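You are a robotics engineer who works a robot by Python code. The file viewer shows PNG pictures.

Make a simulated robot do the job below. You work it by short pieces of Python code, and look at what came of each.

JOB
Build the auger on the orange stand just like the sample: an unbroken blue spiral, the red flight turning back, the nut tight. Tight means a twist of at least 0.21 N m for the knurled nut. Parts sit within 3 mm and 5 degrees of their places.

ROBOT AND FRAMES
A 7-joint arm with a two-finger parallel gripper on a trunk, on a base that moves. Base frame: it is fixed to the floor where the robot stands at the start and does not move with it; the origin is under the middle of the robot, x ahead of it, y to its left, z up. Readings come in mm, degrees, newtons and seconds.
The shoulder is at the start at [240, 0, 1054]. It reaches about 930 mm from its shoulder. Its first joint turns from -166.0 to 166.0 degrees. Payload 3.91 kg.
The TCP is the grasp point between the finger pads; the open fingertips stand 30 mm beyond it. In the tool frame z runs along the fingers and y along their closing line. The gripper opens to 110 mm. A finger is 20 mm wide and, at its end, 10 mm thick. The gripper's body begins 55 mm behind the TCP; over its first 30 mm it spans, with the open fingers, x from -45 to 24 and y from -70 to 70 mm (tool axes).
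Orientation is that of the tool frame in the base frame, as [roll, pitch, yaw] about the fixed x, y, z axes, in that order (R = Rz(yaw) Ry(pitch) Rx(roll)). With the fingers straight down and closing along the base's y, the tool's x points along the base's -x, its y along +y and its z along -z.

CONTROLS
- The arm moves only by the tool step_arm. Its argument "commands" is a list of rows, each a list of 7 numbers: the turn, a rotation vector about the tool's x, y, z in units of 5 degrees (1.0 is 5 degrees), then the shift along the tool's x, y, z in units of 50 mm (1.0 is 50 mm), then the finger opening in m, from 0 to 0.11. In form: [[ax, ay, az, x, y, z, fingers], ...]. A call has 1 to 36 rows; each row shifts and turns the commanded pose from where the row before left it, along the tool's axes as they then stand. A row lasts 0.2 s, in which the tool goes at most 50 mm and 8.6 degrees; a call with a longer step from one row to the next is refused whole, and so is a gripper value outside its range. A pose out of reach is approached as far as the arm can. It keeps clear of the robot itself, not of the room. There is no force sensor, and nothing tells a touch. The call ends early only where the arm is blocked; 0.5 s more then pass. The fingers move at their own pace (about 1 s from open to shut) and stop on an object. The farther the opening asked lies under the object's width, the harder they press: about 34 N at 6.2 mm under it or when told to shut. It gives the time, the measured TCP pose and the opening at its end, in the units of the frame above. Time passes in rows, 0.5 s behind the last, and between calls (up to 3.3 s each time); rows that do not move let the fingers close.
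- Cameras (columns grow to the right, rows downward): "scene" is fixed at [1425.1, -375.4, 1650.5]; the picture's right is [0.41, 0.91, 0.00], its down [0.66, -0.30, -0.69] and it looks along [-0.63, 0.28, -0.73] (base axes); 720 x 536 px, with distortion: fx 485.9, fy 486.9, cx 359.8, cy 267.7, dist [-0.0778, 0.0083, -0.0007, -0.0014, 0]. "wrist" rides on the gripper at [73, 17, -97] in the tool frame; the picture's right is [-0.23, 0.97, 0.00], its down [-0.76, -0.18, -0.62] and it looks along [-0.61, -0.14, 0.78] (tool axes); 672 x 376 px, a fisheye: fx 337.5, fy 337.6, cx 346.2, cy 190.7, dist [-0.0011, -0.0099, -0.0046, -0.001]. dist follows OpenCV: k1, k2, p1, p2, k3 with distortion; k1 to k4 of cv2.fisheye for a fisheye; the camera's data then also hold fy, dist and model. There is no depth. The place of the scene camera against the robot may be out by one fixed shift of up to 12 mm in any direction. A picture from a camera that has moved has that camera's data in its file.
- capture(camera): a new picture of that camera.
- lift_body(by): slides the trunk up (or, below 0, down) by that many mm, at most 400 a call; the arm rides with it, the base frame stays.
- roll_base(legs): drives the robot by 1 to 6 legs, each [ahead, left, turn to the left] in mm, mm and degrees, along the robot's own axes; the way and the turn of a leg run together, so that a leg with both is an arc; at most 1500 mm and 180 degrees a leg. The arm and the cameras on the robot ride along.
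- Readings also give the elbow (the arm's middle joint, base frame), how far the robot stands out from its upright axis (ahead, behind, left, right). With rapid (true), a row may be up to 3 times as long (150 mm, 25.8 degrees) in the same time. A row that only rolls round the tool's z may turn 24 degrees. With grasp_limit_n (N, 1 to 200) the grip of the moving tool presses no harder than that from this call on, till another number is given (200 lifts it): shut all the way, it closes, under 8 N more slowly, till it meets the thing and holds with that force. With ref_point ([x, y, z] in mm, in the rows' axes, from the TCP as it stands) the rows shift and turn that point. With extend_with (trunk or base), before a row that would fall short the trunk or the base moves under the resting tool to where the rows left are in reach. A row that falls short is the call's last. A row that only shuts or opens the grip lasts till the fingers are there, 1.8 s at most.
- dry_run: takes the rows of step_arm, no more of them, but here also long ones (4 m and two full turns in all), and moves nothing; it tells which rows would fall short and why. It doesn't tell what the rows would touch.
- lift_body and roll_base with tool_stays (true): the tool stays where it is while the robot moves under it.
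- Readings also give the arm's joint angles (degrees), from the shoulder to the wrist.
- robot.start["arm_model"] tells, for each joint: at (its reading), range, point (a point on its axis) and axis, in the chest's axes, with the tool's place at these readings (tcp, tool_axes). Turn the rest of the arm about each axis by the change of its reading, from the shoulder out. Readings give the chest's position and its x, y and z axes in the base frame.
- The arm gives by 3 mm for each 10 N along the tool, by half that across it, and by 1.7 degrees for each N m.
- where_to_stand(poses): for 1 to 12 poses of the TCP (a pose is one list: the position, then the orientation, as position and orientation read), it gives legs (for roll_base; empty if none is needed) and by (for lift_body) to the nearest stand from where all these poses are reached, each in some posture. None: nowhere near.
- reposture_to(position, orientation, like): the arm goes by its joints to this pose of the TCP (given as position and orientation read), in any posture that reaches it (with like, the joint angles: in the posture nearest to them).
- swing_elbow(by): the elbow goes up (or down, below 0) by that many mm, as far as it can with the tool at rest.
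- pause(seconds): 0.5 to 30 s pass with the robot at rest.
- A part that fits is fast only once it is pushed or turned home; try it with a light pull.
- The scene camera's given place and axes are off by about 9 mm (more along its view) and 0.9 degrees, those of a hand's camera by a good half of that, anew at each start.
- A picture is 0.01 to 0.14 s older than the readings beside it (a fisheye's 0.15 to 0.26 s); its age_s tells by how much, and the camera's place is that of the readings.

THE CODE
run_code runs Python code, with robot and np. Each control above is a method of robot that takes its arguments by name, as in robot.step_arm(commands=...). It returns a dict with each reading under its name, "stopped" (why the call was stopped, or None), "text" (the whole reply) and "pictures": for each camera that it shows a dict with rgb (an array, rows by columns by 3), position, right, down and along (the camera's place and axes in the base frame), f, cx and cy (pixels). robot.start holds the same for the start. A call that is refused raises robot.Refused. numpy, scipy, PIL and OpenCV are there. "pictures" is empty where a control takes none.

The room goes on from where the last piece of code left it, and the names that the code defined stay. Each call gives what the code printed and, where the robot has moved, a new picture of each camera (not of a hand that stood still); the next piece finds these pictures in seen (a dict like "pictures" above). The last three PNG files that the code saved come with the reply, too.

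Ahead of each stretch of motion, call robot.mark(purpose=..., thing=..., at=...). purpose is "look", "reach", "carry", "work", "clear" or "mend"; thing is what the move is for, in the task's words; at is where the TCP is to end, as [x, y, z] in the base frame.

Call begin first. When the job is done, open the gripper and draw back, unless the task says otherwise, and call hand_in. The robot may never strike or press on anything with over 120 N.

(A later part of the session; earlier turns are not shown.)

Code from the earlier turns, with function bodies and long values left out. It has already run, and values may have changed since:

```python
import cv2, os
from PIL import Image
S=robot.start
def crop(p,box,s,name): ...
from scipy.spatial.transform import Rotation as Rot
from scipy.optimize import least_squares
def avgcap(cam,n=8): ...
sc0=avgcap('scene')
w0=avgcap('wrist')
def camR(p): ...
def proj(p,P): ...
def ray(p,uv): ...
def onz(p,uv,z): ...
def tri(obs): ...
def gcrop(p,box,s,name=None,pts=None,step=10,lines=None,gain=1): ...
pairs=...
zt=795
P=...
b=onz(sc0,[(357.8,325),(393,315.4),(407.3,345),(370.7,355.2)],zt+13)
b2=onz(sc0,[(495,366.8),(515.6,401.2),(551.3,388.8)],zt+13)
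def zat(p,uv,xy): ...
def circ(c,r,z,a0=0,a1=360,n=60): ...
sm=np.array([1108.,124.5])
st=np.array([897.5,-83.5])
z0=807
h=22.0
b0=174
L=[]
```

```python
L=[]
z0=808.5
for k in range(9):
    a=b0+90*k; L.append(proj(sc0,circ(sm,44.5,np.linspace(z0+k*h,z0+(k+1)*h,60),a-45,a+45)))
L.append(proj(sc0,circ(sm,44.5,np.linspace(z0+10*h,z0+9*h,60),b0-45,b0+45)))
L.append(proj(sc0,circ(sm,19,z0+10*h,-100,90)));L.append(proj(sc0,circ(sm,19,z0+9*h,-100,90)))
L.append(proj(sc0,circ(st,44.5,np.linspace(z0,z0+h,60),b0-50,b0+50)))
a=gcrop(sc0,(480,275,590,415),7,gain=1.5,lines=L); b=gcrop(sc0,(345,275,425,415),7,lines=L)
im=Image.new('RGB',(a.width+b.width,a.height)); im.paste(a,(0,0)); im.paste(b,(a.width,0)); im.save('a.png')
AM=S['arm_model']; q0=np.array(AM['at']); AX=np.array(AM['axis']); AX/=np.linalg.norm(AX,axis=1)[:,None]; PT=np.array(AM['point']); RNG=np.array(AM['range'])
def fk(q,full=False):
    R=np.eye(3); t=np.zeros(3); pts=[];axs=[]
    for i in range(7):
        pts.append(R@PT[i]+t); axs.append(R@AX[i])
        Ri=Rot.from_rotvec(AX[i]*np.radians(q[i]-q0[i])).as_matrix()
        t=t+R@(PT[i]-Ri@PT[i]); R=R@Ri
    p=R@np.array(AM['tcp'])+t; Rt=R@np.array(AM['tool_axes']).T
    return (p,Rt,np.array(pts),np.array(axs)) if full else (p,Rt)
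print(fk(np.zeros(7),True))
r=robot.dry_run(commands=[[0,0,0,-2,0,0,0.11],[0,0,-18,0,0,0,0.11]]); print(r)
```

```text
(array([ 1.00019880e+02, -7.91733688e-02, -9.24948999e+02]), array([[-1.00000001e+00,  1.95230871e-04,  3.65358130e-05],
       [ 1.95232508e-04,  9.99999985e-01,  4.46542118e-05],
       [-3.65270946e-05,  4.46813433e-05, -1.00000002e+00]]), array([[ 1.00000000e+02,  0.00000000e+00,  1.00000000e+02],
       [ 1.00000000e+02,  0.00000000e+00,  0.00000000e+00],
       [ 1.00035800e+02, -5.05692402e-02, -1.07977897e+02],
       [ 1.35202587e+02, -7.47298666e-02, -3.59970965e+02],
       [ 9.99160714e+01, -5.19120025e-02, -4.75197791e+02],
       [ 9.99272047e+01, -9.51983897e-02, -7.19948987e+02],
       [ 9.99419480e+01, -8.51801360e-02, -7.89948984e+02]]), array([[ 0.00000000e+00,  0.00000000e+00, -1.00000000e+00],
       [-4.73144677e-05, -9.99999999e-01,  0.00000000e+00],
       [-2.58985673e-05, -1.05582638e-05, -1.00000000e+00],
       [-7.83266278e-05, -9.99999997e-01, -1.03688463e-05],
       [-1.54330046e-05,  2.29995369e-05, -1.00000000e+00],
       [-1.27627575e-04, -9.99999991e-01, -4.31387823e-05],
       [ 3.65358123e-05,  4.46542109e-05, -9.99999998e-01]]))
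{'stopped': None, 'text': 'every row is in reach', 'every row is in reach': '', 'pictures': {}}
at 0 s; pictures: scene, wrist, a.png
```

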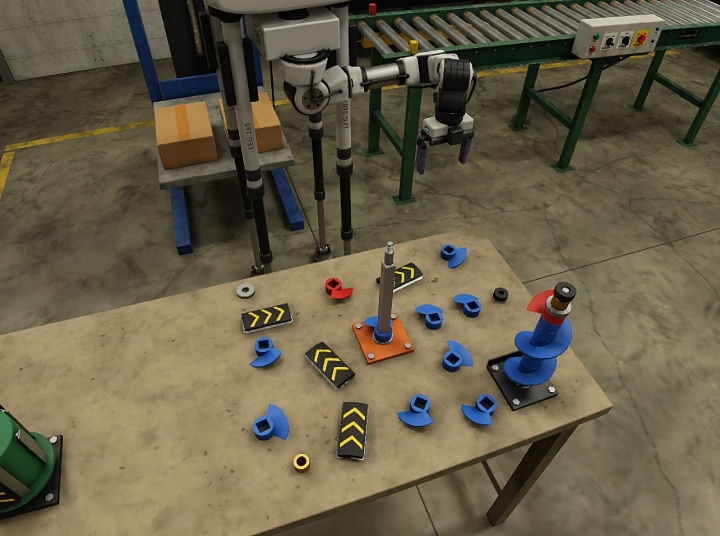

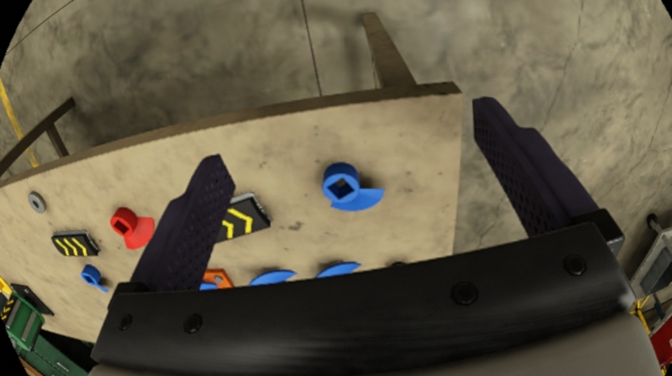

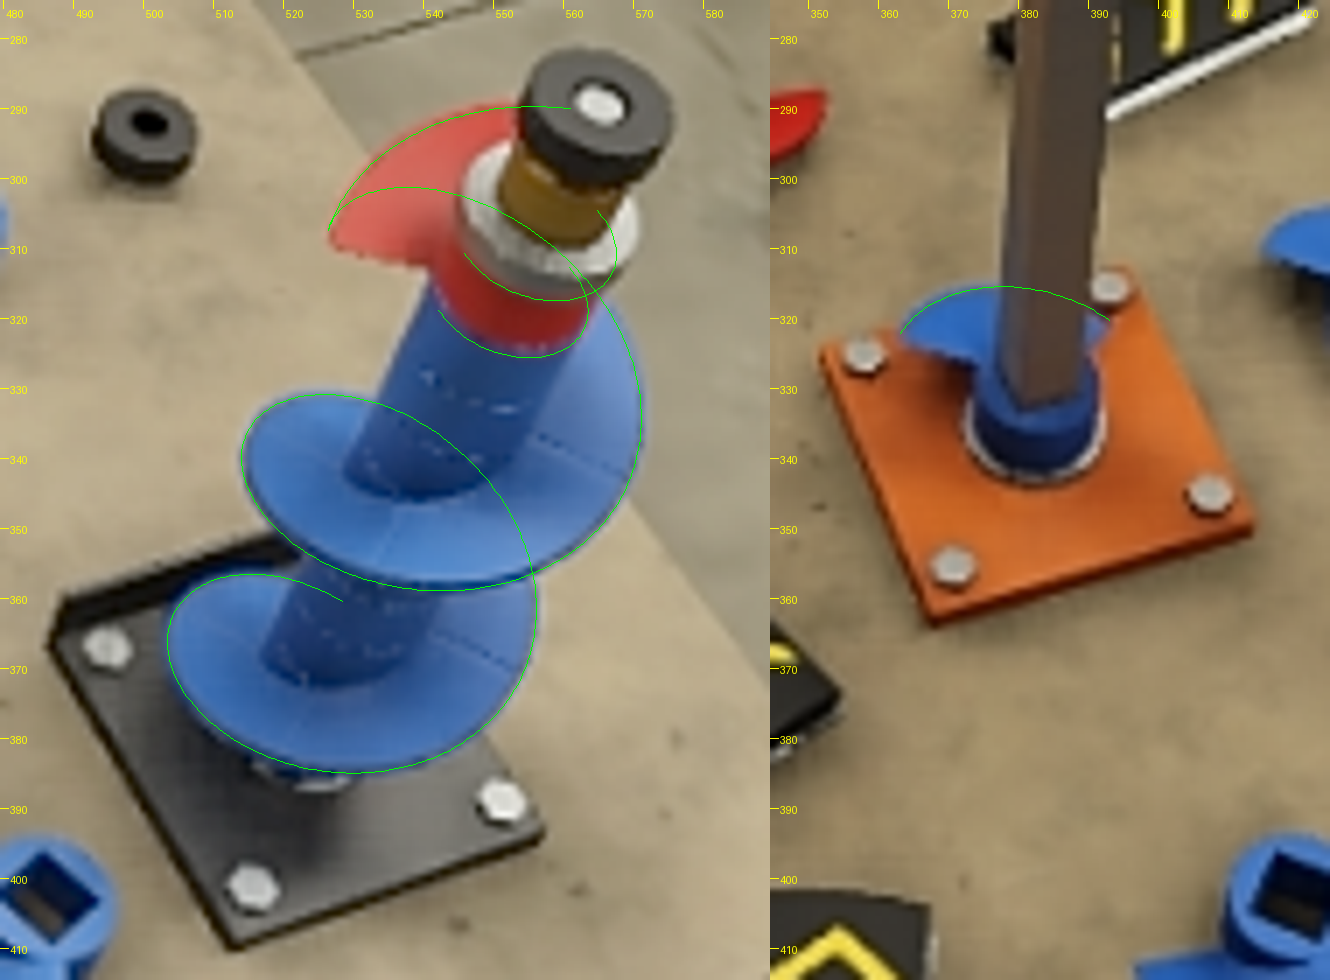

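```python
def Rtool(psi,th):
    ps,t=np.radians([psi,th]); z=np.array([np.sin(t)*np.cos(ps),np.sin(t)*np.sin(ps),-np.cos(t)]); x=np.array([np.cos(t)*np.cos(ps),np.cos(t)*np.sin(ps),np.sin(t)])
    return np.c_[x,np.cross(z,x),z]
def Rread(r): return Rot.from_euler('xyz',r['orientation'],degrees=True).as_matrix()
# state = [x,y,z,psi,theta,opening_mm] of the TCP
CMD=np.array([591.9,223.5,999.9,-179.9,0.0,110.])
LAST={k:v for k,v in S.items() if k!='pictures'}
from scipy.interpolate import PchipInterpolator
def path(wps,start=None,vmax=40,wmax=8.0,ease=True):
    W=np.array([CMD if start is None else start]+[np.array(w,float) for w in wps])
    def cost(a,b):
        return max(np.linalg.norm(a[:3]-b[:3])/vmax,np.hypot(a[3]-b[3],a[4]-b[4])/wmax,1e-6)
    t=np.r_[0,np.cumsum([cost(W[i],W[i+1]) for i in range(len(W)-1)])]
    D=PchipInterpolator(t,W)(np.linspace(0,t[-1],600))
    s=np.r_[0,np.cumsum([cost(D[i],D[i+1]) for i in range(len(D)-1)])]
    T=s[-1]
    n=max(1,int(np.ceil(T+(1.0 if ease and T>1 else 0))))
    w=np.ones(n)
    if ease and n>=3: w[0]=w[-1]=0.5
    u=np.cumsum(w)/w.sum()*T
    return np.array([np.interp(u,s,D[:,j]) for j in range(6)]).T
def torows(states,start=None):
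    a=CMD if start is None else start; rows=[]
    for b in states:
        Ra,Rb=Rtool(a[3],a[4]),Rtool(b[3],b[4])
        rows.append(list(np.degrees(Rot.from_matrix(Ra.T@Rb).as_rotvec())/5)+list(Ra.T@(b[:3]-a[:3])/50)+[float(np.clip(b[5]/1000,0,0.11))]); a=b
    return [[float(x) for x in r] for r in rows]
def report(r):
    global LAST
    LAST={k:v for k,v in r.items() if k!='pictures'}
    e=np.degrees(Rot.from_matrix(Rread(r)@Rtool(CMD[3],CMD[4]).T).as_rotvec())
    print('t',r['clock'],'stopped',r['stopped'],'pos',r['position'],'dpos',(np.array(r['position'])-CMD[:3]).round(1),'drot',e.round(2),'open',r['opening'],'q',r['joint angles'],'elbow',r['elbow'],'chest',r['chest position'])
def run(states,**kw):
    global CMD
    states=np.array(states,float)
    for i in range(0,len(states),36):
        ss=states[i:i+36]; r=robot.step_arm(commands=torows(ss),**kw); CMD=ss[-1].copy(); report(r)
        if r['stopped']: print(r['text']); break
    return r
def dry(states,start=None):
    states=np.array(states); k=max(1,int(np.ceil(len(states)/36))); idx=sorted(set(list(range(k-1,len(states),k))+[len(states)-1]))
    return robot.dry_run(commands=torows(states[idx],start))['text']
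def ik(q,p,R,chest,it=30):
    q=np.array(q,float)
    for i in range(it):
        pp,RR,pts,axs=fk(q,True); e=np.r_[(p-chest-pp)/300,Rot.from_matrix(R@RR.T).as_rotvec()]
        J=np.r_[np.cross(axs,pp-pts).T/300,axs.T]
        q+=np.degrees(J.T@np.linalg.solve(J@J.T+1e-4*np.eye(6),e))
        if np.abs(e).max()<1e-4: break
    return q
def simq(states,every=4):
    q=np.array(LAST['joint angles']); ch=np.array(LAST['chest position'])
    for i,s in enumerate(states):
        q=ik(q,s[:3],Rtool(s[3],s[4]),ch)
        if i%every==0 or i==len(states)-1: print(i,s.round(0),q.round(0),'elbow',(fk(q,True)[2][3]+ch).round(0))
VIEWS={}
def snap(name,n=5):
    w=avgcap('wrist',n); s=avgcap('scene',3)
    VIEWS[name]=dict(w=w,s=s,p=np.array(LAST['position']),R=Rread(LAST),cmd=CMD.copy(),open=LAST['opening']); return VIEWS[name]
VIEWS['v0']=dict(w=w0,s=sc0,p=np.array(S['position']),R=Rread(S),cmd=CMD.copy(),open=110.1)
pa=path([[635,195,975,-95,18,95],[680,160,945,-20,42,80],[705,140,885,44,53,66]])
print(len(pa),dry(pa)); simq(pa)
```

```text
30 every row is in reach
0 [ 594.  222.  999. -176.    1.  109.] [-88.  92.  68. 115.  78. 110. 147.] elbow [ 284.  358. 1080.]
4 [ 609.  213.  991. -145.    6.  104.] [-85.  94.  72. 110.  73. 108. 116.] elbow [ 305.  353. 1092.]
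8 [ 625.  202.  981. -114.   13.   98.] [-84.  94.  74. 106.  68. 103.  87.] elbow [ 310.  352. 1091.]
12 [642. 190. 971. -83.  21.  93.] [-87.  92.  76. 107.  65.  92.  59.] elbow [ 294.  357. 1076.]
16 [661. 175. 960. -53.  32.  87.] [-93.  89.  77. 114.  69.  75.  31.] elbow [ 257.  361. 1054.]
20 [679. 161. 946. -23.  41.  81.] [-98.  90.  82. 127.  91.  55.  -9.] elbow [ 226.  361. 1060.]
24 [693. 150. 923.   9.  48.  74.] [-92.  90.  89. 137. 131.  65. -63.] elbow [ 266.  360. 1053.]
28 [704. 141. 890.  40.  53.  67.] [-74.  85.  95. 135. 149.  98. -97.] elbow [ 374.  334. 1021.]
29 [705. 140. 885.  44.  53.  66.] [ -71.   85.   96.  133.  150.  102. -100.] elbow [ 388.  328. 1016.]
at 0 s; pictures: scene, wrist
```

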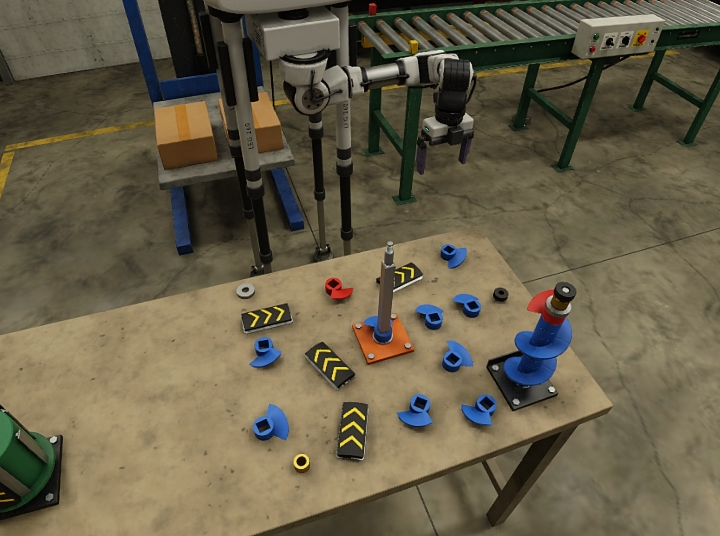

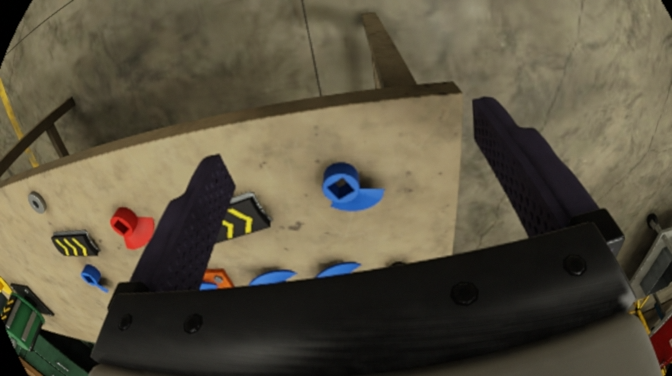

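```python
robot.mark(purpose='reach',thing='blue flight',at=[733,167,816])
run(pa[:11]); snap('v1')
run(pa[11:21]); snap('v2')
Image.fromarray(VIEWS['v1']['w']['rgb']).resize((1344,752),Image.BICUBIC).save('a.png')
s=VIEWS['v2']['s']; u=proj(s,CMD[:3])[0].astype(int); gcrop(s,(u[0]-70,u[1]-90,u[0]+60,u[1]+40),8,'b.png',gain=1.4)
```

```text
t 2.9 stopped None pos [634.4, 195.9, 974.6] dpos [ 1.2 -0.4 -1.5] drot [-0.08  0.3   0.14] open 95.8 q [-86.8, 103.2, 82.6, 105.5, 58.3, 89.9, 77.5] elbow [291.6, 347.5, 1141.1] chest [140.1, -0.4, 1053.3]
t 5.4 stopped None pos [680.5, 158.6, 945.5] dpos [ 1.7 -2.4 -0.9] drot [0.25 0.02 0.04] open 80.0 q [-98.4, 110.8, 92.2, 127.5, 79.4, 34.8, -7.1] elbow [224.8, 340.1, 1180.3] chest [140.7, -0.0, 1052.0]
at 5 s; pictures: scene, wrist, a.png, b.png
```

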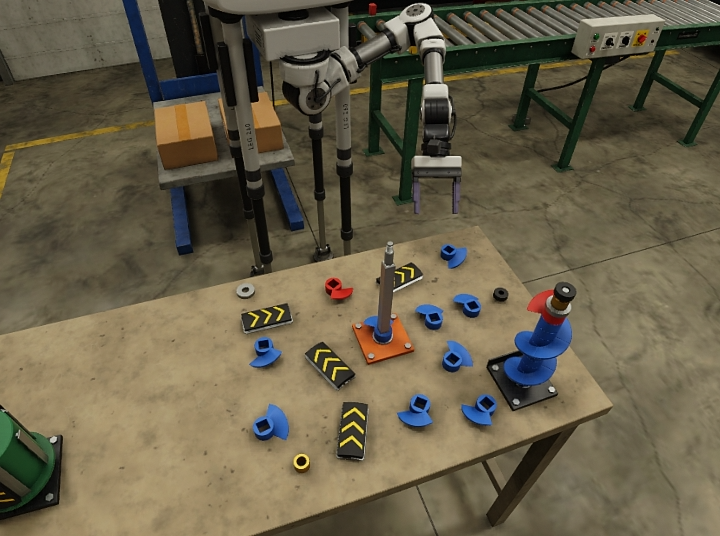

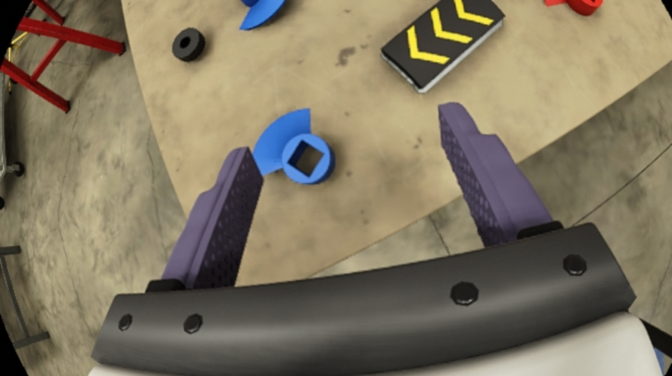

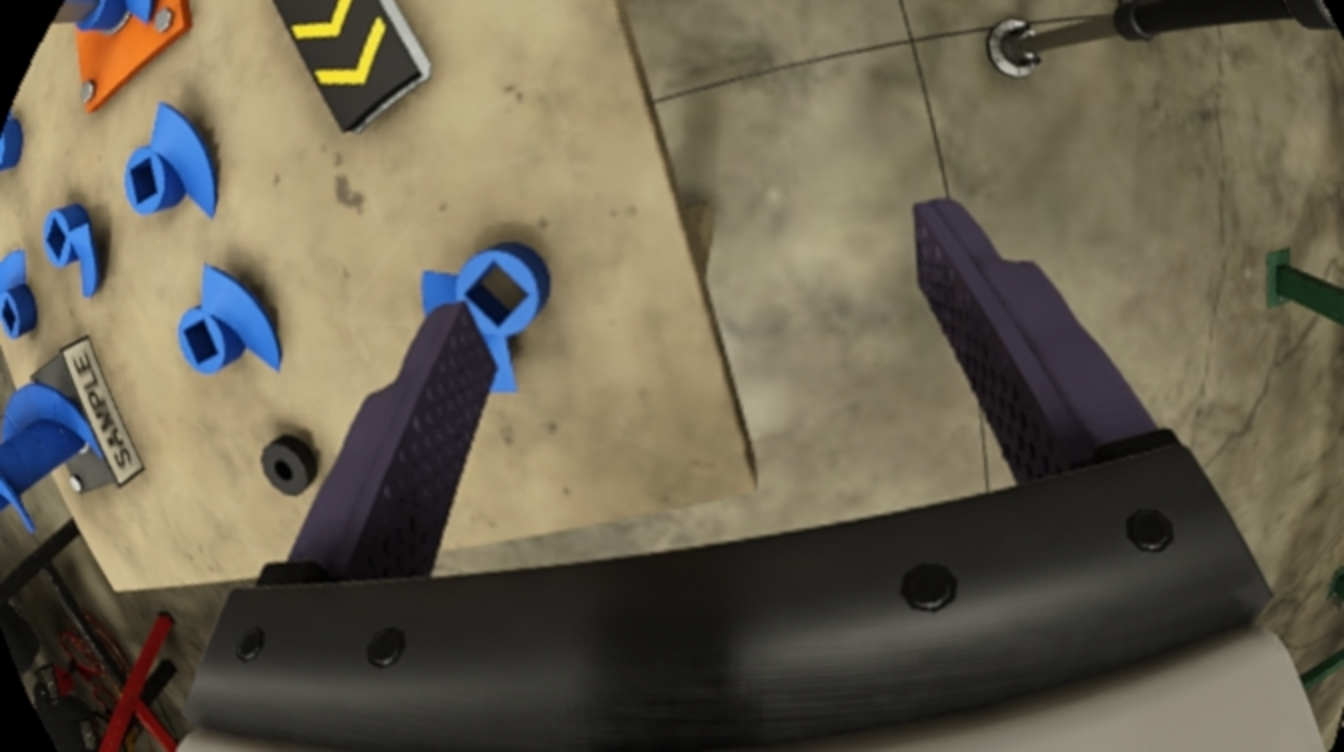

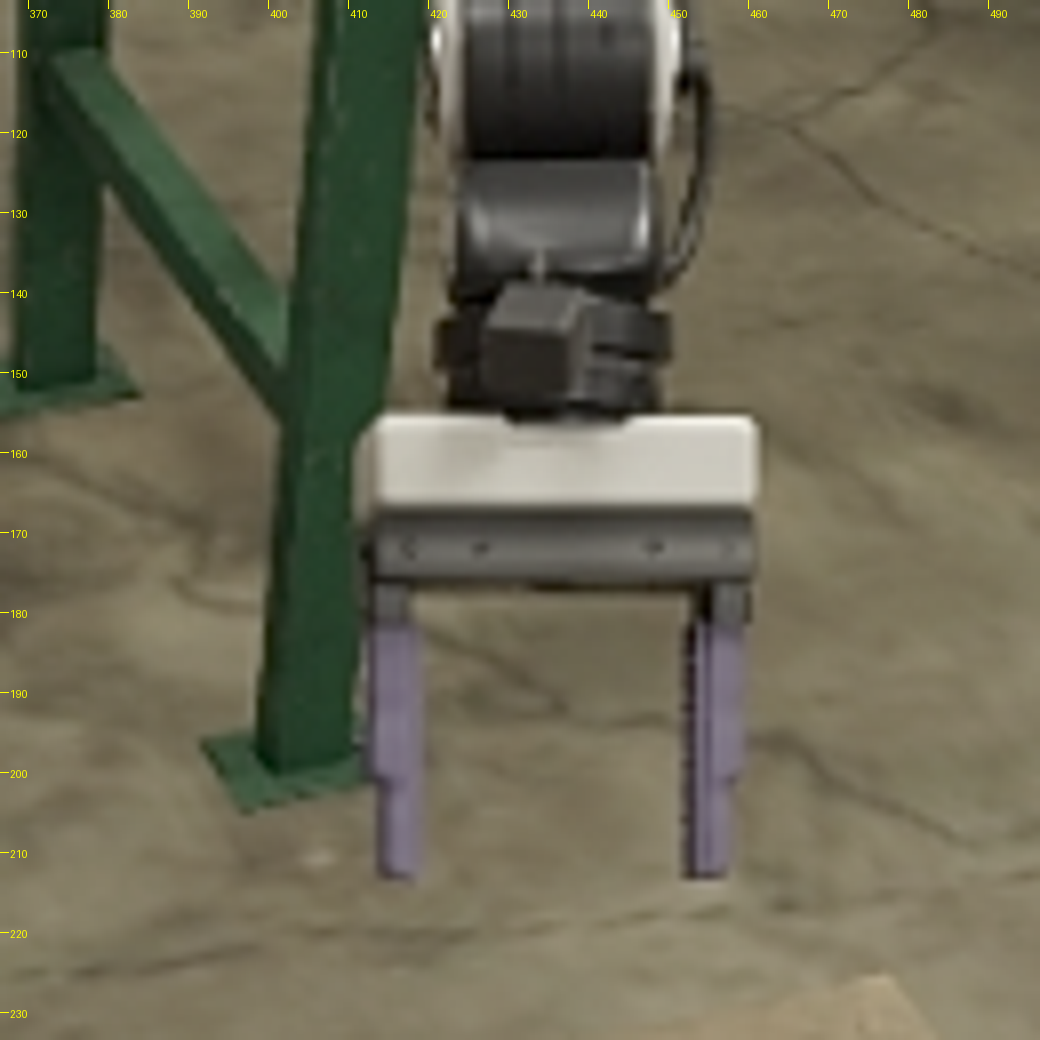

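```python
def integ(p,R,rows,mode):
    p=np.array(p,float)
    for r in rows:
        d=Rot.from_rotvec(np.radians(np.array(r[:3])*5)).as_matrix(); t=np.array(r[3:6])*50
        if mode==0: p=p+R@t
        elif mode==1: p=p+R@d@t
        else: p=p+R@Rot.from_rotvec(np.radians(np.array(r[:3])*2.5)).as_matrix()@t
        R=R@d
    return p.round(1)
for m in range(3):
    v0=VIEWS['v0'];v1=VIEWS['v1'];v2=VIEWS['v2']
    print(m,integ(v0['p'],v0['R'],torows(pa[:11],v0['cmd']),m),v1['p'],integ(v1['p'],v1['R'],torows(pa[11:21],v1['cmd']),m),integ(v0['p'],v0['R'],torows(pa[:21],v0['cmd']),m),v2['p'])
for k,v in VIEWS.items():
    w=v['w']; print(k,(v['R'].T@(w['position']-v['p'])).round(2),(camR(w)@v['R']).round(4).tolist())
```

```text
0 [633.2 196.3 976.1] [634.4 195.9 974.6] [679.9 160.7 944.7] [678.8 161.  946.4] [680.5 158.6 945.5]
1 [636.1 201.5 975.8] [634.4 195.9 974.6] [684.8 166.1 946.8] [686.5 171.6 948.2] [680.5 158.6 945.5]
2 [634.7 198.8 976. ] [634.4 195.9 974.6] [682.4 163.3 945.8] [682.8 166.1 947.3] [680.5 158.6 945.5]
v0 [ 72.47  15.93 -97.  ] [[-0.23, 0.9732, 0.0003], [-0.7618, -0.1798, -0.6223], [-0.6056, -0.1435, 0.7828]]
v1 [ 73.11  17.53 -98.22] [[-0.2272, 0.9738, 0.0017], [-0.7625, -0.1769, -0.6224], [-0.6058, -0.1426, 0.7827]]
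v2 [ 73.32  17.7  -96.48] [[-0.2271, 0.9738, -0.003], [-0.7597, -0.179, -0.6251], [-0.6093, -0.1397, 0.7806]]
at 5 s; pictures: none, as the robot has not moved
```

```python
from scipy.ndimage import map_coordinates, gaussian_filter
TN=np.array([73.,17.,-97.])
MN=Rot.from_matrix([camR(v['w'])@v['R'] for v in VIEWS.values()]).mean().as_matrix()
def rv(d): return Rot.from_rotvec(np.radians(d)).as_matrix()
def toolpose(v,wc=0.5):
    Rc=Rot.from_matrix(camR(v['w']).T@MN).as_matrix(); pc=v['w']['position']-Rc@TN
    R=Rot.from_matrix([Rc,v['R']]).mean(weights=[wc,1-wc]).as_matrix(); return wc*pc+(1-wc)*v['p'],R
PAR={'he':np.zeros(6),'sc':np.zeros(6),'zt':np.array([795.]),'shape':np.array([19.,10.,22.])}
for k,(c,hh,l) in P.items():
    C=onz(sc0,c,zt+22)[0]; PAR[k]=np.r_[C[:2],{'b1':22,'b2':-10,'b3':170,'b4':174,'b5':111,'b6':-50,'b7':-73,'b8':95,'red':20}[k]]
def vtool(name,par):
    v=VIEWS[name]
    if 'tp' not in v: v['tp']=toolpose(v)
    p,R=v['tp']; d=par.get('n_'+name,np.zeros(6)); return p+d[:3],rv(d[3:])@R
def cam(key,par=None):
    par=PAR if par is None else par
    name,c=key
    if c=='s':
        b=VIEWS[name]['s']; Rm=rv(par['sc'][3:])@camR(b); pos=b['position']+par['sc'][:3]
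    else:
        b=VIEWS[name]['w']; p,R=vtool(name,par); Rm=rv(par['he'][3:])@MN@R.T; pos=p+R@(TN+par['he'][:3])
    o=dict(b); o['position']=pos; o['right'],o['down'],o['along']=Rm; return o
def box(x,y,z): return np.array([[a,b,c] for a in x for b in y for c in z],float)
def handmask(key):
    name,c=key; v=VIEWS[name]; cm=cam(key); p,R=vtool(name,PAR); m=np.zeros(cm['rgb'].shape[:2],np.uint8); o=v['open']/2
    bs=[box([-10,10],[s*(o),s*(o+11)],[0,30]) for s in(1,-1)]+[box([-10,10],[s*(o),s*(o+16)],[z,z+15]) for s in(1,-1) for z in(-55,-40,-25,-10)]
    bs+=[box([-24,24],[y,y+20],[-95,-55]) for y in range(-60,60,20)]
    if c=='s': bs+=[box([-45,95],[-45,45],[-260,-90])]
    for b in bs:
        uv=proj(cm,b@R.T+p); cv2.fillConvexPoly(m,cv2.convexHull(uv.round().astype(np.int32)),1)
    return cv2.dilate(m,np.ones((7,7),np.uint8))
def Rz(d): return rv([0,0,d])
def flight_local(shape):
    Rh,a,hh=shape[:3]; pts=[];nr=[]
    for k in range(4):
        M=Rz(90*k)
        for t in np.linspace(-.62,.62,6): pts.append(M@[a,a*t,0]); nr.append(M@[-1,0,0])
    for ang in np.linspace(70,290,23):
        M=Rz(ang); pts.append(M@[Rh,0,0]); nr.append(M@[1,0,0])
    return np.array(pts),np.array(nr)
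_u,_n=flight_local([1,0,0]); _v,_=flight_local([0,1,0])
def fl(shape): return _u*shape[0]+_v*shape[1],_n
def geom(obj,par,name):
    # points and outward (bright->dark) directions
    if obj in P:
        x=par[obj]; pts,nr=fl(par['shape']); M=Rz(x[2]); return pts@M.T+[x[0],x[1],par['zt'][0]+par['shape'][2]],nr@M.T
    return GEOM[obj](par,name)
GEOM={}
def chan(obj,img):
    if obj in CH: return CH[obj](img)
    return img[...,0]-0.5*img[...,1] if 'red' in obj else img[...,2]
CH={}
def measure(key,obj,rad=2.5,minc=25,mask=True):
    cm=cam(key); X,N=geom(obj,PAR,key[0]); uv=proj(cm,X); n=proj(cm,X+0.5*N)-uv
    # true image normal from the tangent
    T=GT[obj](PAR,key[0]) if obj in GT else np.cross(N,[0,0,1.]); t=proj(cm,X+0.5*T)-uv; nn=np.c_[-t[:,1],t[:,0]]; nn*=np.sign((nn*n).sum(1))[:,None]; n=nn/np.linalg.norm(nn,axis=1)[:,None]
    I=chan(obj,cm['f32']); H,W=I.shape; m=handmask(key) if mask else np.zeros((H,W))
    s=np.arange(-rad-1,rad+1.01,0.2); out=[]
    front=((X-cm['position'])@cm['along'])>0
    for i in range(len(X)):
        u,v=uv[i]
        if not(front[i] and 4<u<W-5 and 4<v<H-5) or m[int(v),int(u)]: continue
        if key[1]=='w' and np.hypot(u-346,v-190)>335: continue
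        pr=map_coordinates(I,[v+s*n[i,1],u+s*n[i,0]],order=1,mode='nearest'); g=pr[:-10]-pr[10:]
        g=gaussian_filter(g,1.5,mode='nearest'); j=g.argmax()
        if j==0 or j==len(g)-1 or g[j]<minc: continue
        dj=0.5*(g[j-1]-g[j+1])/(g[j-1]-2*g[j]+g[j+1]-1e-9); off=s[5+j]+0.2*dj
        out.append((i,*(uv[i]+off*n[i]),*n[i]))
    return np.array(out).reshape(-1,5)
GT={}
OBS={}; PTS=[]
PRI={'he':([3,3,3,.4,.4,.4],None),'sc':([9,9,9,.7,.7,.7],None)}
def solve(free,keys=None,pts=True,verbose=True,fs=0.4):
    keys=[k for k in (OBS if keys is None else keys) if len(OBS[k])>=6]
    sizes=[len(PAR[f]) for f in free]; idx=np.r_[0,np.cumsum(sizes)]
    def unpack(x):
        par=dict(PAR)
        for f,a,b in zip(free,idx[:-1],idx[1:]): par[f]=x[a:b]
        return par
    def res(x,split=False):
        par=unpack(x); cs={}; gs={}; out=[]
        for (key,obj) in keys:
            if key not in cs: cs[key]=cam(key,par)
            o=OBS[(key,obj)]; X,_=geom(obj,par,key[0]); uv=proj(cs[key],X[o[:,0].astype(int)])
            out.append(((uv-o[:,1:3])*o[:,3:5]).sum(1))
        if split: return out
        out=[np.sign(r)*np.sqrt(2*fs*fs*(np.sqrt(1+(r/fs)**2)-1))/0.5 for r in out]
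        if pts:
            for key,fn,uv,sg in PTS:
                if key not in cs: cs[key]=cam(key,par)
                out.append((proj(cs[key],fn(par))-uv).ravel()/sg)
        for f in free:
            if f.startswith('n_'): out.append(par[f]/np.array([.5,.5,.5,.1,.1,.1]))
            elif f in PRI: out.append((par[f]-(0 if PRI[f][1] is None else np.array(PRI[f][1])))/np.array(PRI[f][0]))
        return np.concatenate(out)
    r=least_squares(res,np.concatenate([PAR[f] for f in free]).astype(float),method='lm',diff_step=None,x_scale=1.0,max_nfev=4000)
    PAR.update(unpack(r.x))
    try: sd=np.sqrt(np.diag(np.linalg.inv(r.jac.T@r.jac)))
    except: sd=np.zeros(len(r.x))
    if verbose:
        for f,a,b in zip(free,idx[:-1],idx[1:]): print(f,PAR[f].round(2),'+-',sd[a:b].round(2))
        print({f'{k[0][0]}{k[0][1]}:{k[1]}':(len(e),round(float(np.sqrt((e**2).mean())),2)) for k,e in zip(keys,res(r.x,True))})
    return r
def top(k): return lambda par:np.r_[par[k][:2],par['zt'][0]+par['shape'][2]]
for k in P: PTS.append((('v0','s'),top(k),np.array(P[k][0]),0.4))
for nm,k,uv in [('v0','b1',(340.2,188)),('v0','red',(120.3,226.3)),('v0','b2',(88.3,278.8)),('v1','b1',(247.7,145.5)),('v1','b3',(71.3,89)),('v1','b4',(99,171.3)),('v1','b5',(27.8,119)),('v2','b1',(305.5,157))]:
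    PTS.append(((nm,'w'),top(k),np.array(uv),0.7))
for n in VIEWS: PAR['n_'+n]=np.zeros(6)
FREE=['he','sc','zt']+list(P)+['n_'+n for n in VIEWS]
for k in P: PRI[k]=([50,50,3],PAR[k].copy())
solve(FREE)
def show(key,objs,boxx,s,name=None,gain=1):
    cm=cam(key); pts=np.vstack([proj(cm,geom(o,PAR,key[0])[0]) for o in objs]); return gcrop(cm,boxx,s,name,pts=pts,step=20,gain=gain)
show(('v1','w'),P,(0,0,336,300),4,'a.png'); show(('v2','w'),P,(160,0,400,220),4,'b.png')
```

```text
he [-2.63 -0.57  0.58 -0.   -0.1  -0.41] +- [1.73 1.37 2.2  0.27 0.29 0.29]
sc [ 3.38 -0.57  6.83 -0.53 -0.2   0.6 ] +- [7.73 6.94 6.9  0.33 0.32 0.37]
zt [803.22] +- [3.37]
b1 [728.03 185.51  22.  ] +- [1.33 0.6  3.  ]
b2 [ 820.16 -314.68  -10.  ] +- [3.83 3.87 3.  ]
b3 [899.18  44.93 170.  ] +- [2.67 1.9  3.  ]
b4 [905.38 141.41 174.  ] +- [2.57 1.58 3.  ]
b5 [1007.62   26.59  111.  ] +- [3.33 2.35 3.  ]
b6 [1068.58  -81.72  -50.  ] +- [3.86 2.97 3.  ]
b7 [1120.97   33.56  -73.  ] +- [3.98 3.   3.  ]
b8 [ 993.47 -366.97   95.  ] +- [4.52 4.34 3.  ]
red [ 720.09 -119.41   20.  ] +- [2.62 2.61 3.  ]
n_v0 [ 0.17  0.01  0.06  0.02 -0.03 -0.01] +- [0.49 0.49 0.49 0.09 0.1  0.1 ]
n_v1 [-0.14 -0.18 -0.1  -0.03  0.02 -0.01] +- [0.48 0.46 0.49 0.1  0.09 0.1 ]
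n_v2 [-0.04  0.16  0.02  0.01  0.    0.01] +- [0.48 0.48 0.5  0.1  0.1  0.1 ]
{}
at 5 s; pictures: a.png, b.png
```

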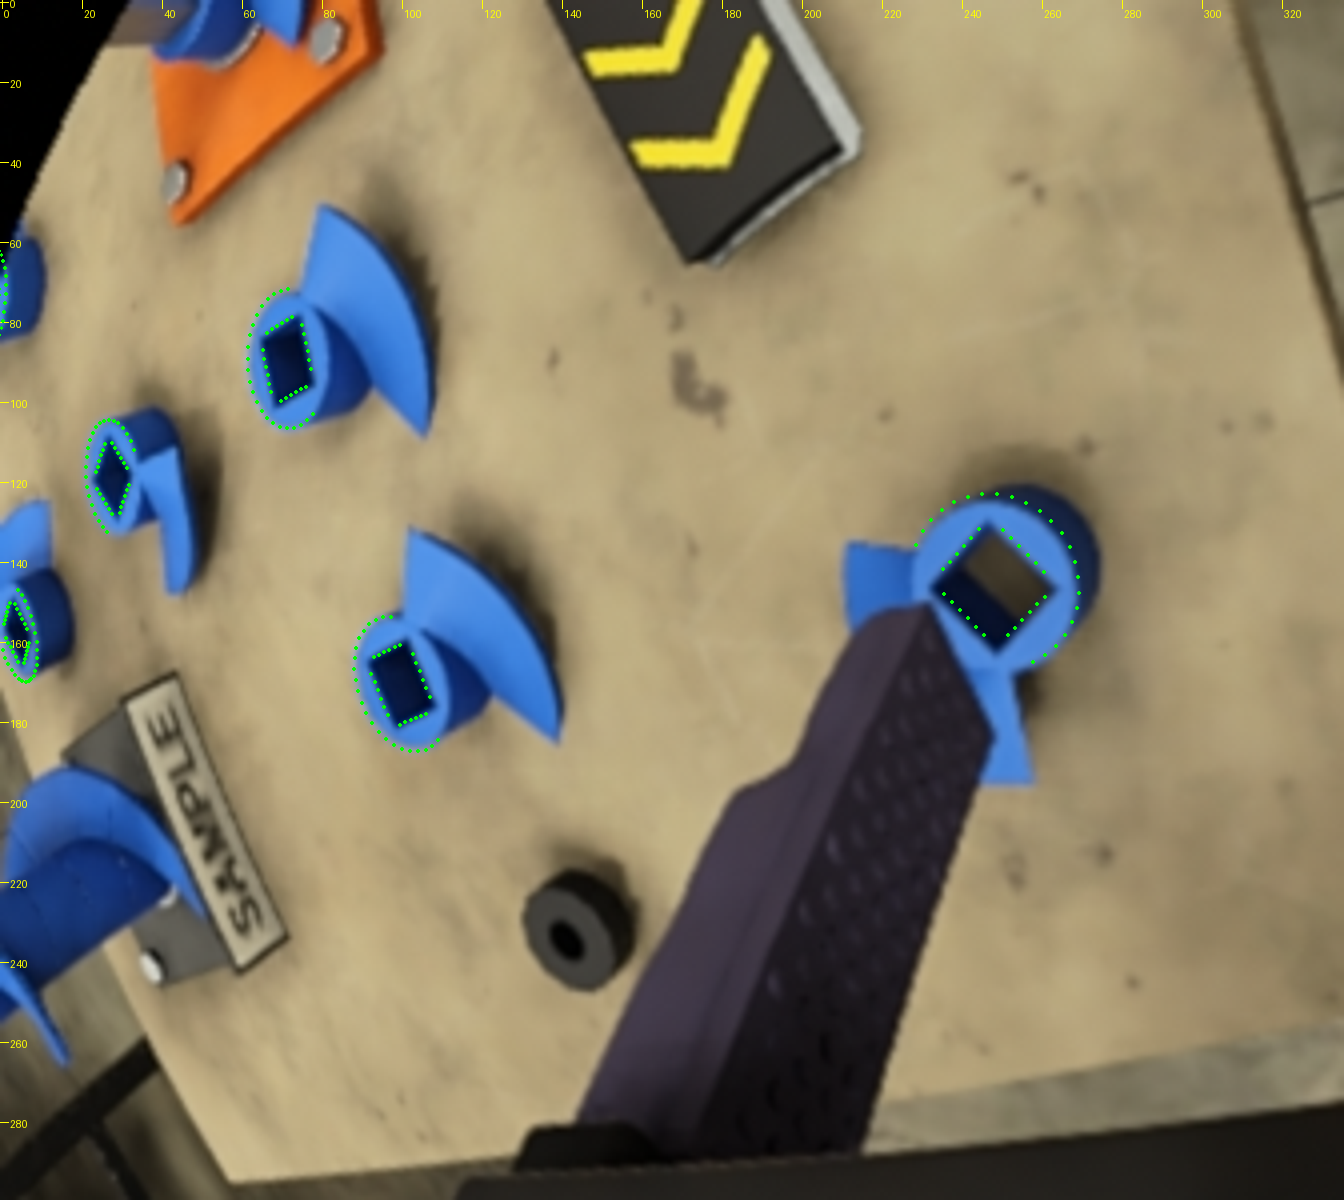

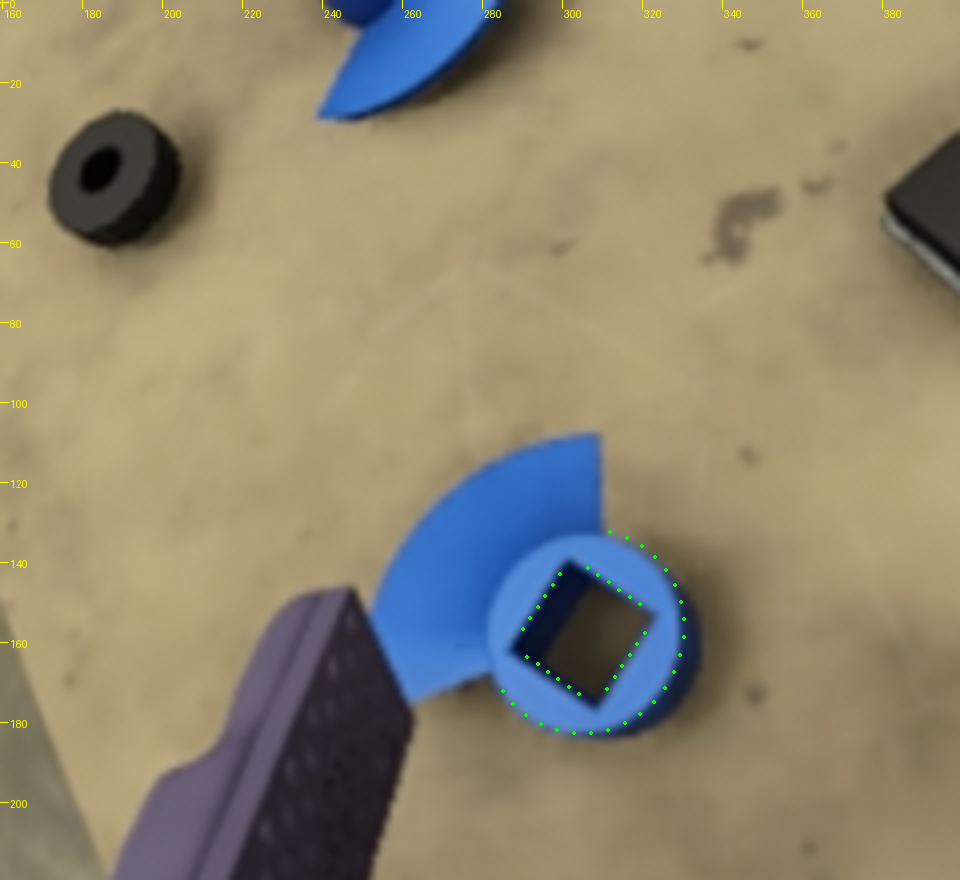

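```python
def remeasure(keys,objs,rad=2.5):
    for key in keys:
        for o in objs:
            m=measure(key,o,rad)
            if len(m)>=12: OBS[(key,o)]=m
            else: OBS.pop((key,o),None)
PTS.clear()
KEYS=[('v0','s'),('v0','w'),('v1','w'),('v2','w')]
PRI['shape']=([2,2,0.01],[18,10,22])
for k in P: PRI[k]=([50,50,20],PAR[k].copy())
for it in range(2):
    remeasure(KEYS,P,2.5 if it==0 else 1.5); solve(FREE+['shape'],verbose=it==1)
def fingerlines(key):
    v=VIEWS[key[0]]; p,R=vtool(key[0],PAR); o=v['open']/2; L=[]
    for s in(1,-1):
        for y in (o,o+10):
            L.append(proj(cam(key),np.array([[10,s*y,0],[10,s*y,15],[10,s*y,30],[-10,s*y,30],[-10,s*y,15],[-10,s*y,0]])@R.T+p))
    return L
a=gcrop(cam(('v2','w')),(200,130,290,230),7,lines=fingerlines(('v2','w')),gain=1.5); b=gcrop(cam(('v2','w')),(420,85,510,185),7,lines=fingerlines(('v2','w')),gain=1.5)
def hcat(ims,name):
    im=Image.new('RGB',(sum(i.width for i in ims),max(i.height for i in ims))); x=0
    for i in ims: im.paste(i,(x,0)); x+=i.width
    im.save(name)
hcat([a,b],'a.png')
ims=[]
for n in ['v0','v1','v2']:
    u=proj(cam((n,'s')),VIEWS[n]['p'])[0].astype(int); ims.append(gcrop(cam((n,'s')),(u[0]-30,u[1]-30,u[0]+30,u[1]+30),8,lines=fingerlines((n,'s')),gain=1.5))
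hcat(ims,'b.png')
```

```text
he [-1.76 -0.58  1.23  0.06 -0.18 -0.47] +- [1.12 0.9  1.83 0.16 0.17 0.24]
sc [ 2.63 -5.4   4.96 -0.56 -0.4   0.74] +- [6.6  5.09 5.13 0.17 0.21 0.25]
zt [801.38] +- [2.35]
b1 [728.85 186.    23.54] +- [0.93 0.43 0.82]
b2 [ 821.32 -315.71  -11.69] +- [3.29 3.34 2.77]
b3 [900.22  44.46 171.27] +- [2.17 1.38 1.75]
b4 [905.72 140.5  176.94] +- [2.   1.12 1.67]
b5 [1008.27   25.52  111.76] +- [2.84 1.81 2.29]
b6 [1068.91  -82.97  -48.55] +- [3.46 2.38 2.68]
b7 [1121.29   32.77  -73.89] +- [3.5  2.27 2.72]
b8 [ 994.36 -368.07   95.55] +- [4.06 3.73 2.57]
red [ 720.99 -120.59   22.98] +- [2.11 2.11 2.23]
n_v0 [ 0.28  0.06  0.09  0.04 -0.04 -0.03] +- [0.48 0.48 0.46 0.09 0.09 0.09]
n_v1 [-0.27 -0.36 -0.1  -0.05  0.02  0.01] +- [0.46 0.41 0.46 0.09 0.09 0.09]
n_v2 [-0.02  0.32 -0.01  0.02  0.01  0.01] +- [0.47 0.47 0.48 0.1  0.1  0.1 ]
shape [18.81 10.27 22.  ] +- [0.14 0.08 0.01]
{'v0s:b1': (47, 0.41), 'v0s:b2': (47, 0.4), 'v0s:b3': (46, 0.26), 'v0s:b4': (47, 0.21), 'v0s:b5': (47, 0.15), 'v0s:b6': (47, 0.19), 'v0s:b7': (47, 0.17), 'v0s:b8': (47, 0.12), 'v0s:red': (47, 0.33), 'v0w:b1': (47, 0.21), 'v0w:b2': (46, 0.54), 'v0w:red': (47, 0.41), 'v1w:b1': (40, 0.15), 'v1w:b3': (47, 0.34), 'v1w:b4': (47, 0.28), 'v1w:b5': (47, 0.32), 'v2w:b1': (47, 0.21)}
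at 5 s; pictures: a.png, b.png
```

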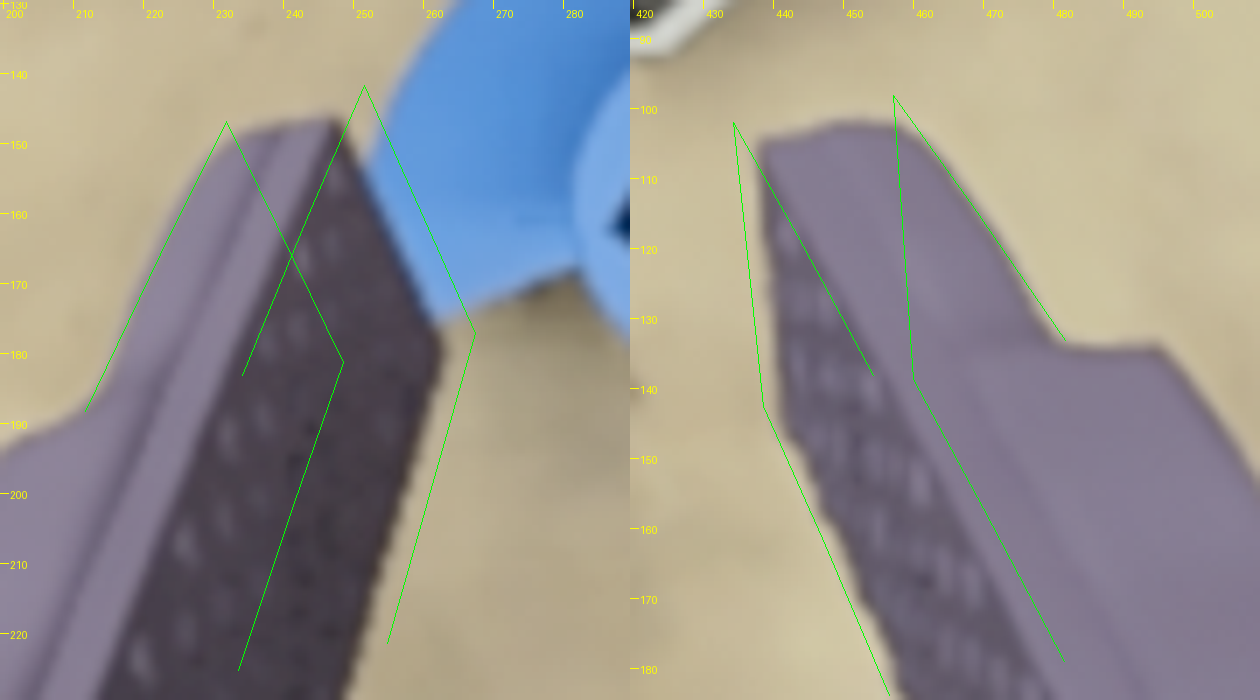

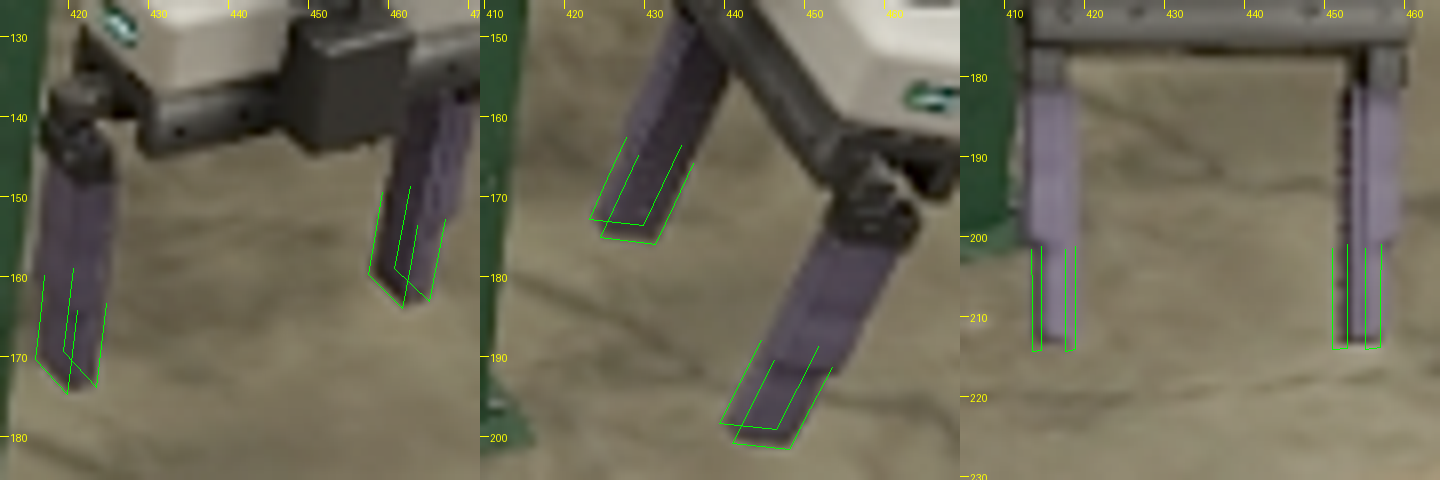

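```python
TH=52.; DG=20.; HG=18.
def tcp_at(xy,zbot,psi,th,op,back=0,up=0,dg=DG,hg=HG):
    R=Rtool(psi,th); p=np.array([xy[0],xy[1],zbot+hg+up])-(dg+back)*R[:,2]; return np.r_[p,psi,th,op]
g=tcp_at(PAR['b1'],PAR['zt'][0],43.5,TH,62,back=35,up=15); print(g)
pa=path([g]); print(len(pa),dry(pa)); run(pa); snap('v3'); PAR['n_v3']=np.zeros(6)
show(('v3','w'),P,(200,0,520,260),4,'a.png')
a=gcrop(cam(('v3','w')),(220,120,310,220),7,lines=fingerlines(('v3','w')),gain=1.5); b=gcrop(cam(('v3','w')),(400,85,490,185),7,lines=fingerlines(('v3','w')),gain=1.5); hcat([a,b],'b.png')
a=gcrop(cam(('v0','w')),(180,130,270,230),7,lines=fingerlines(('v0','w')),gain=1.5); b=gcrop(cam(('v0','w')),(450,85,540,185),7,lines=fingerlines(('v0','w')),gain=1.5); hcat([a,b],'c.png')
```

```text
[697.41115417 156.16775388 868.24459375  43.5         52.
  62.        ]
10 every row is in reach
t 7.9 stopped None pos [698.0, 154.4, 867.9] dpos [ 0.6 -1.8 -0.3] drot [ 0.02 -0.11  0.02] open 62.2 q [-73.0, 93.8, 102.2, 133.6, 145.7, 94.0, -107.8] elbow [376.2, 332.7, 1068.6] chest [140.7, -0.0, 1051.6]
at 8 s; pictures: scene, wrist, a.png, b.png, c.png
```

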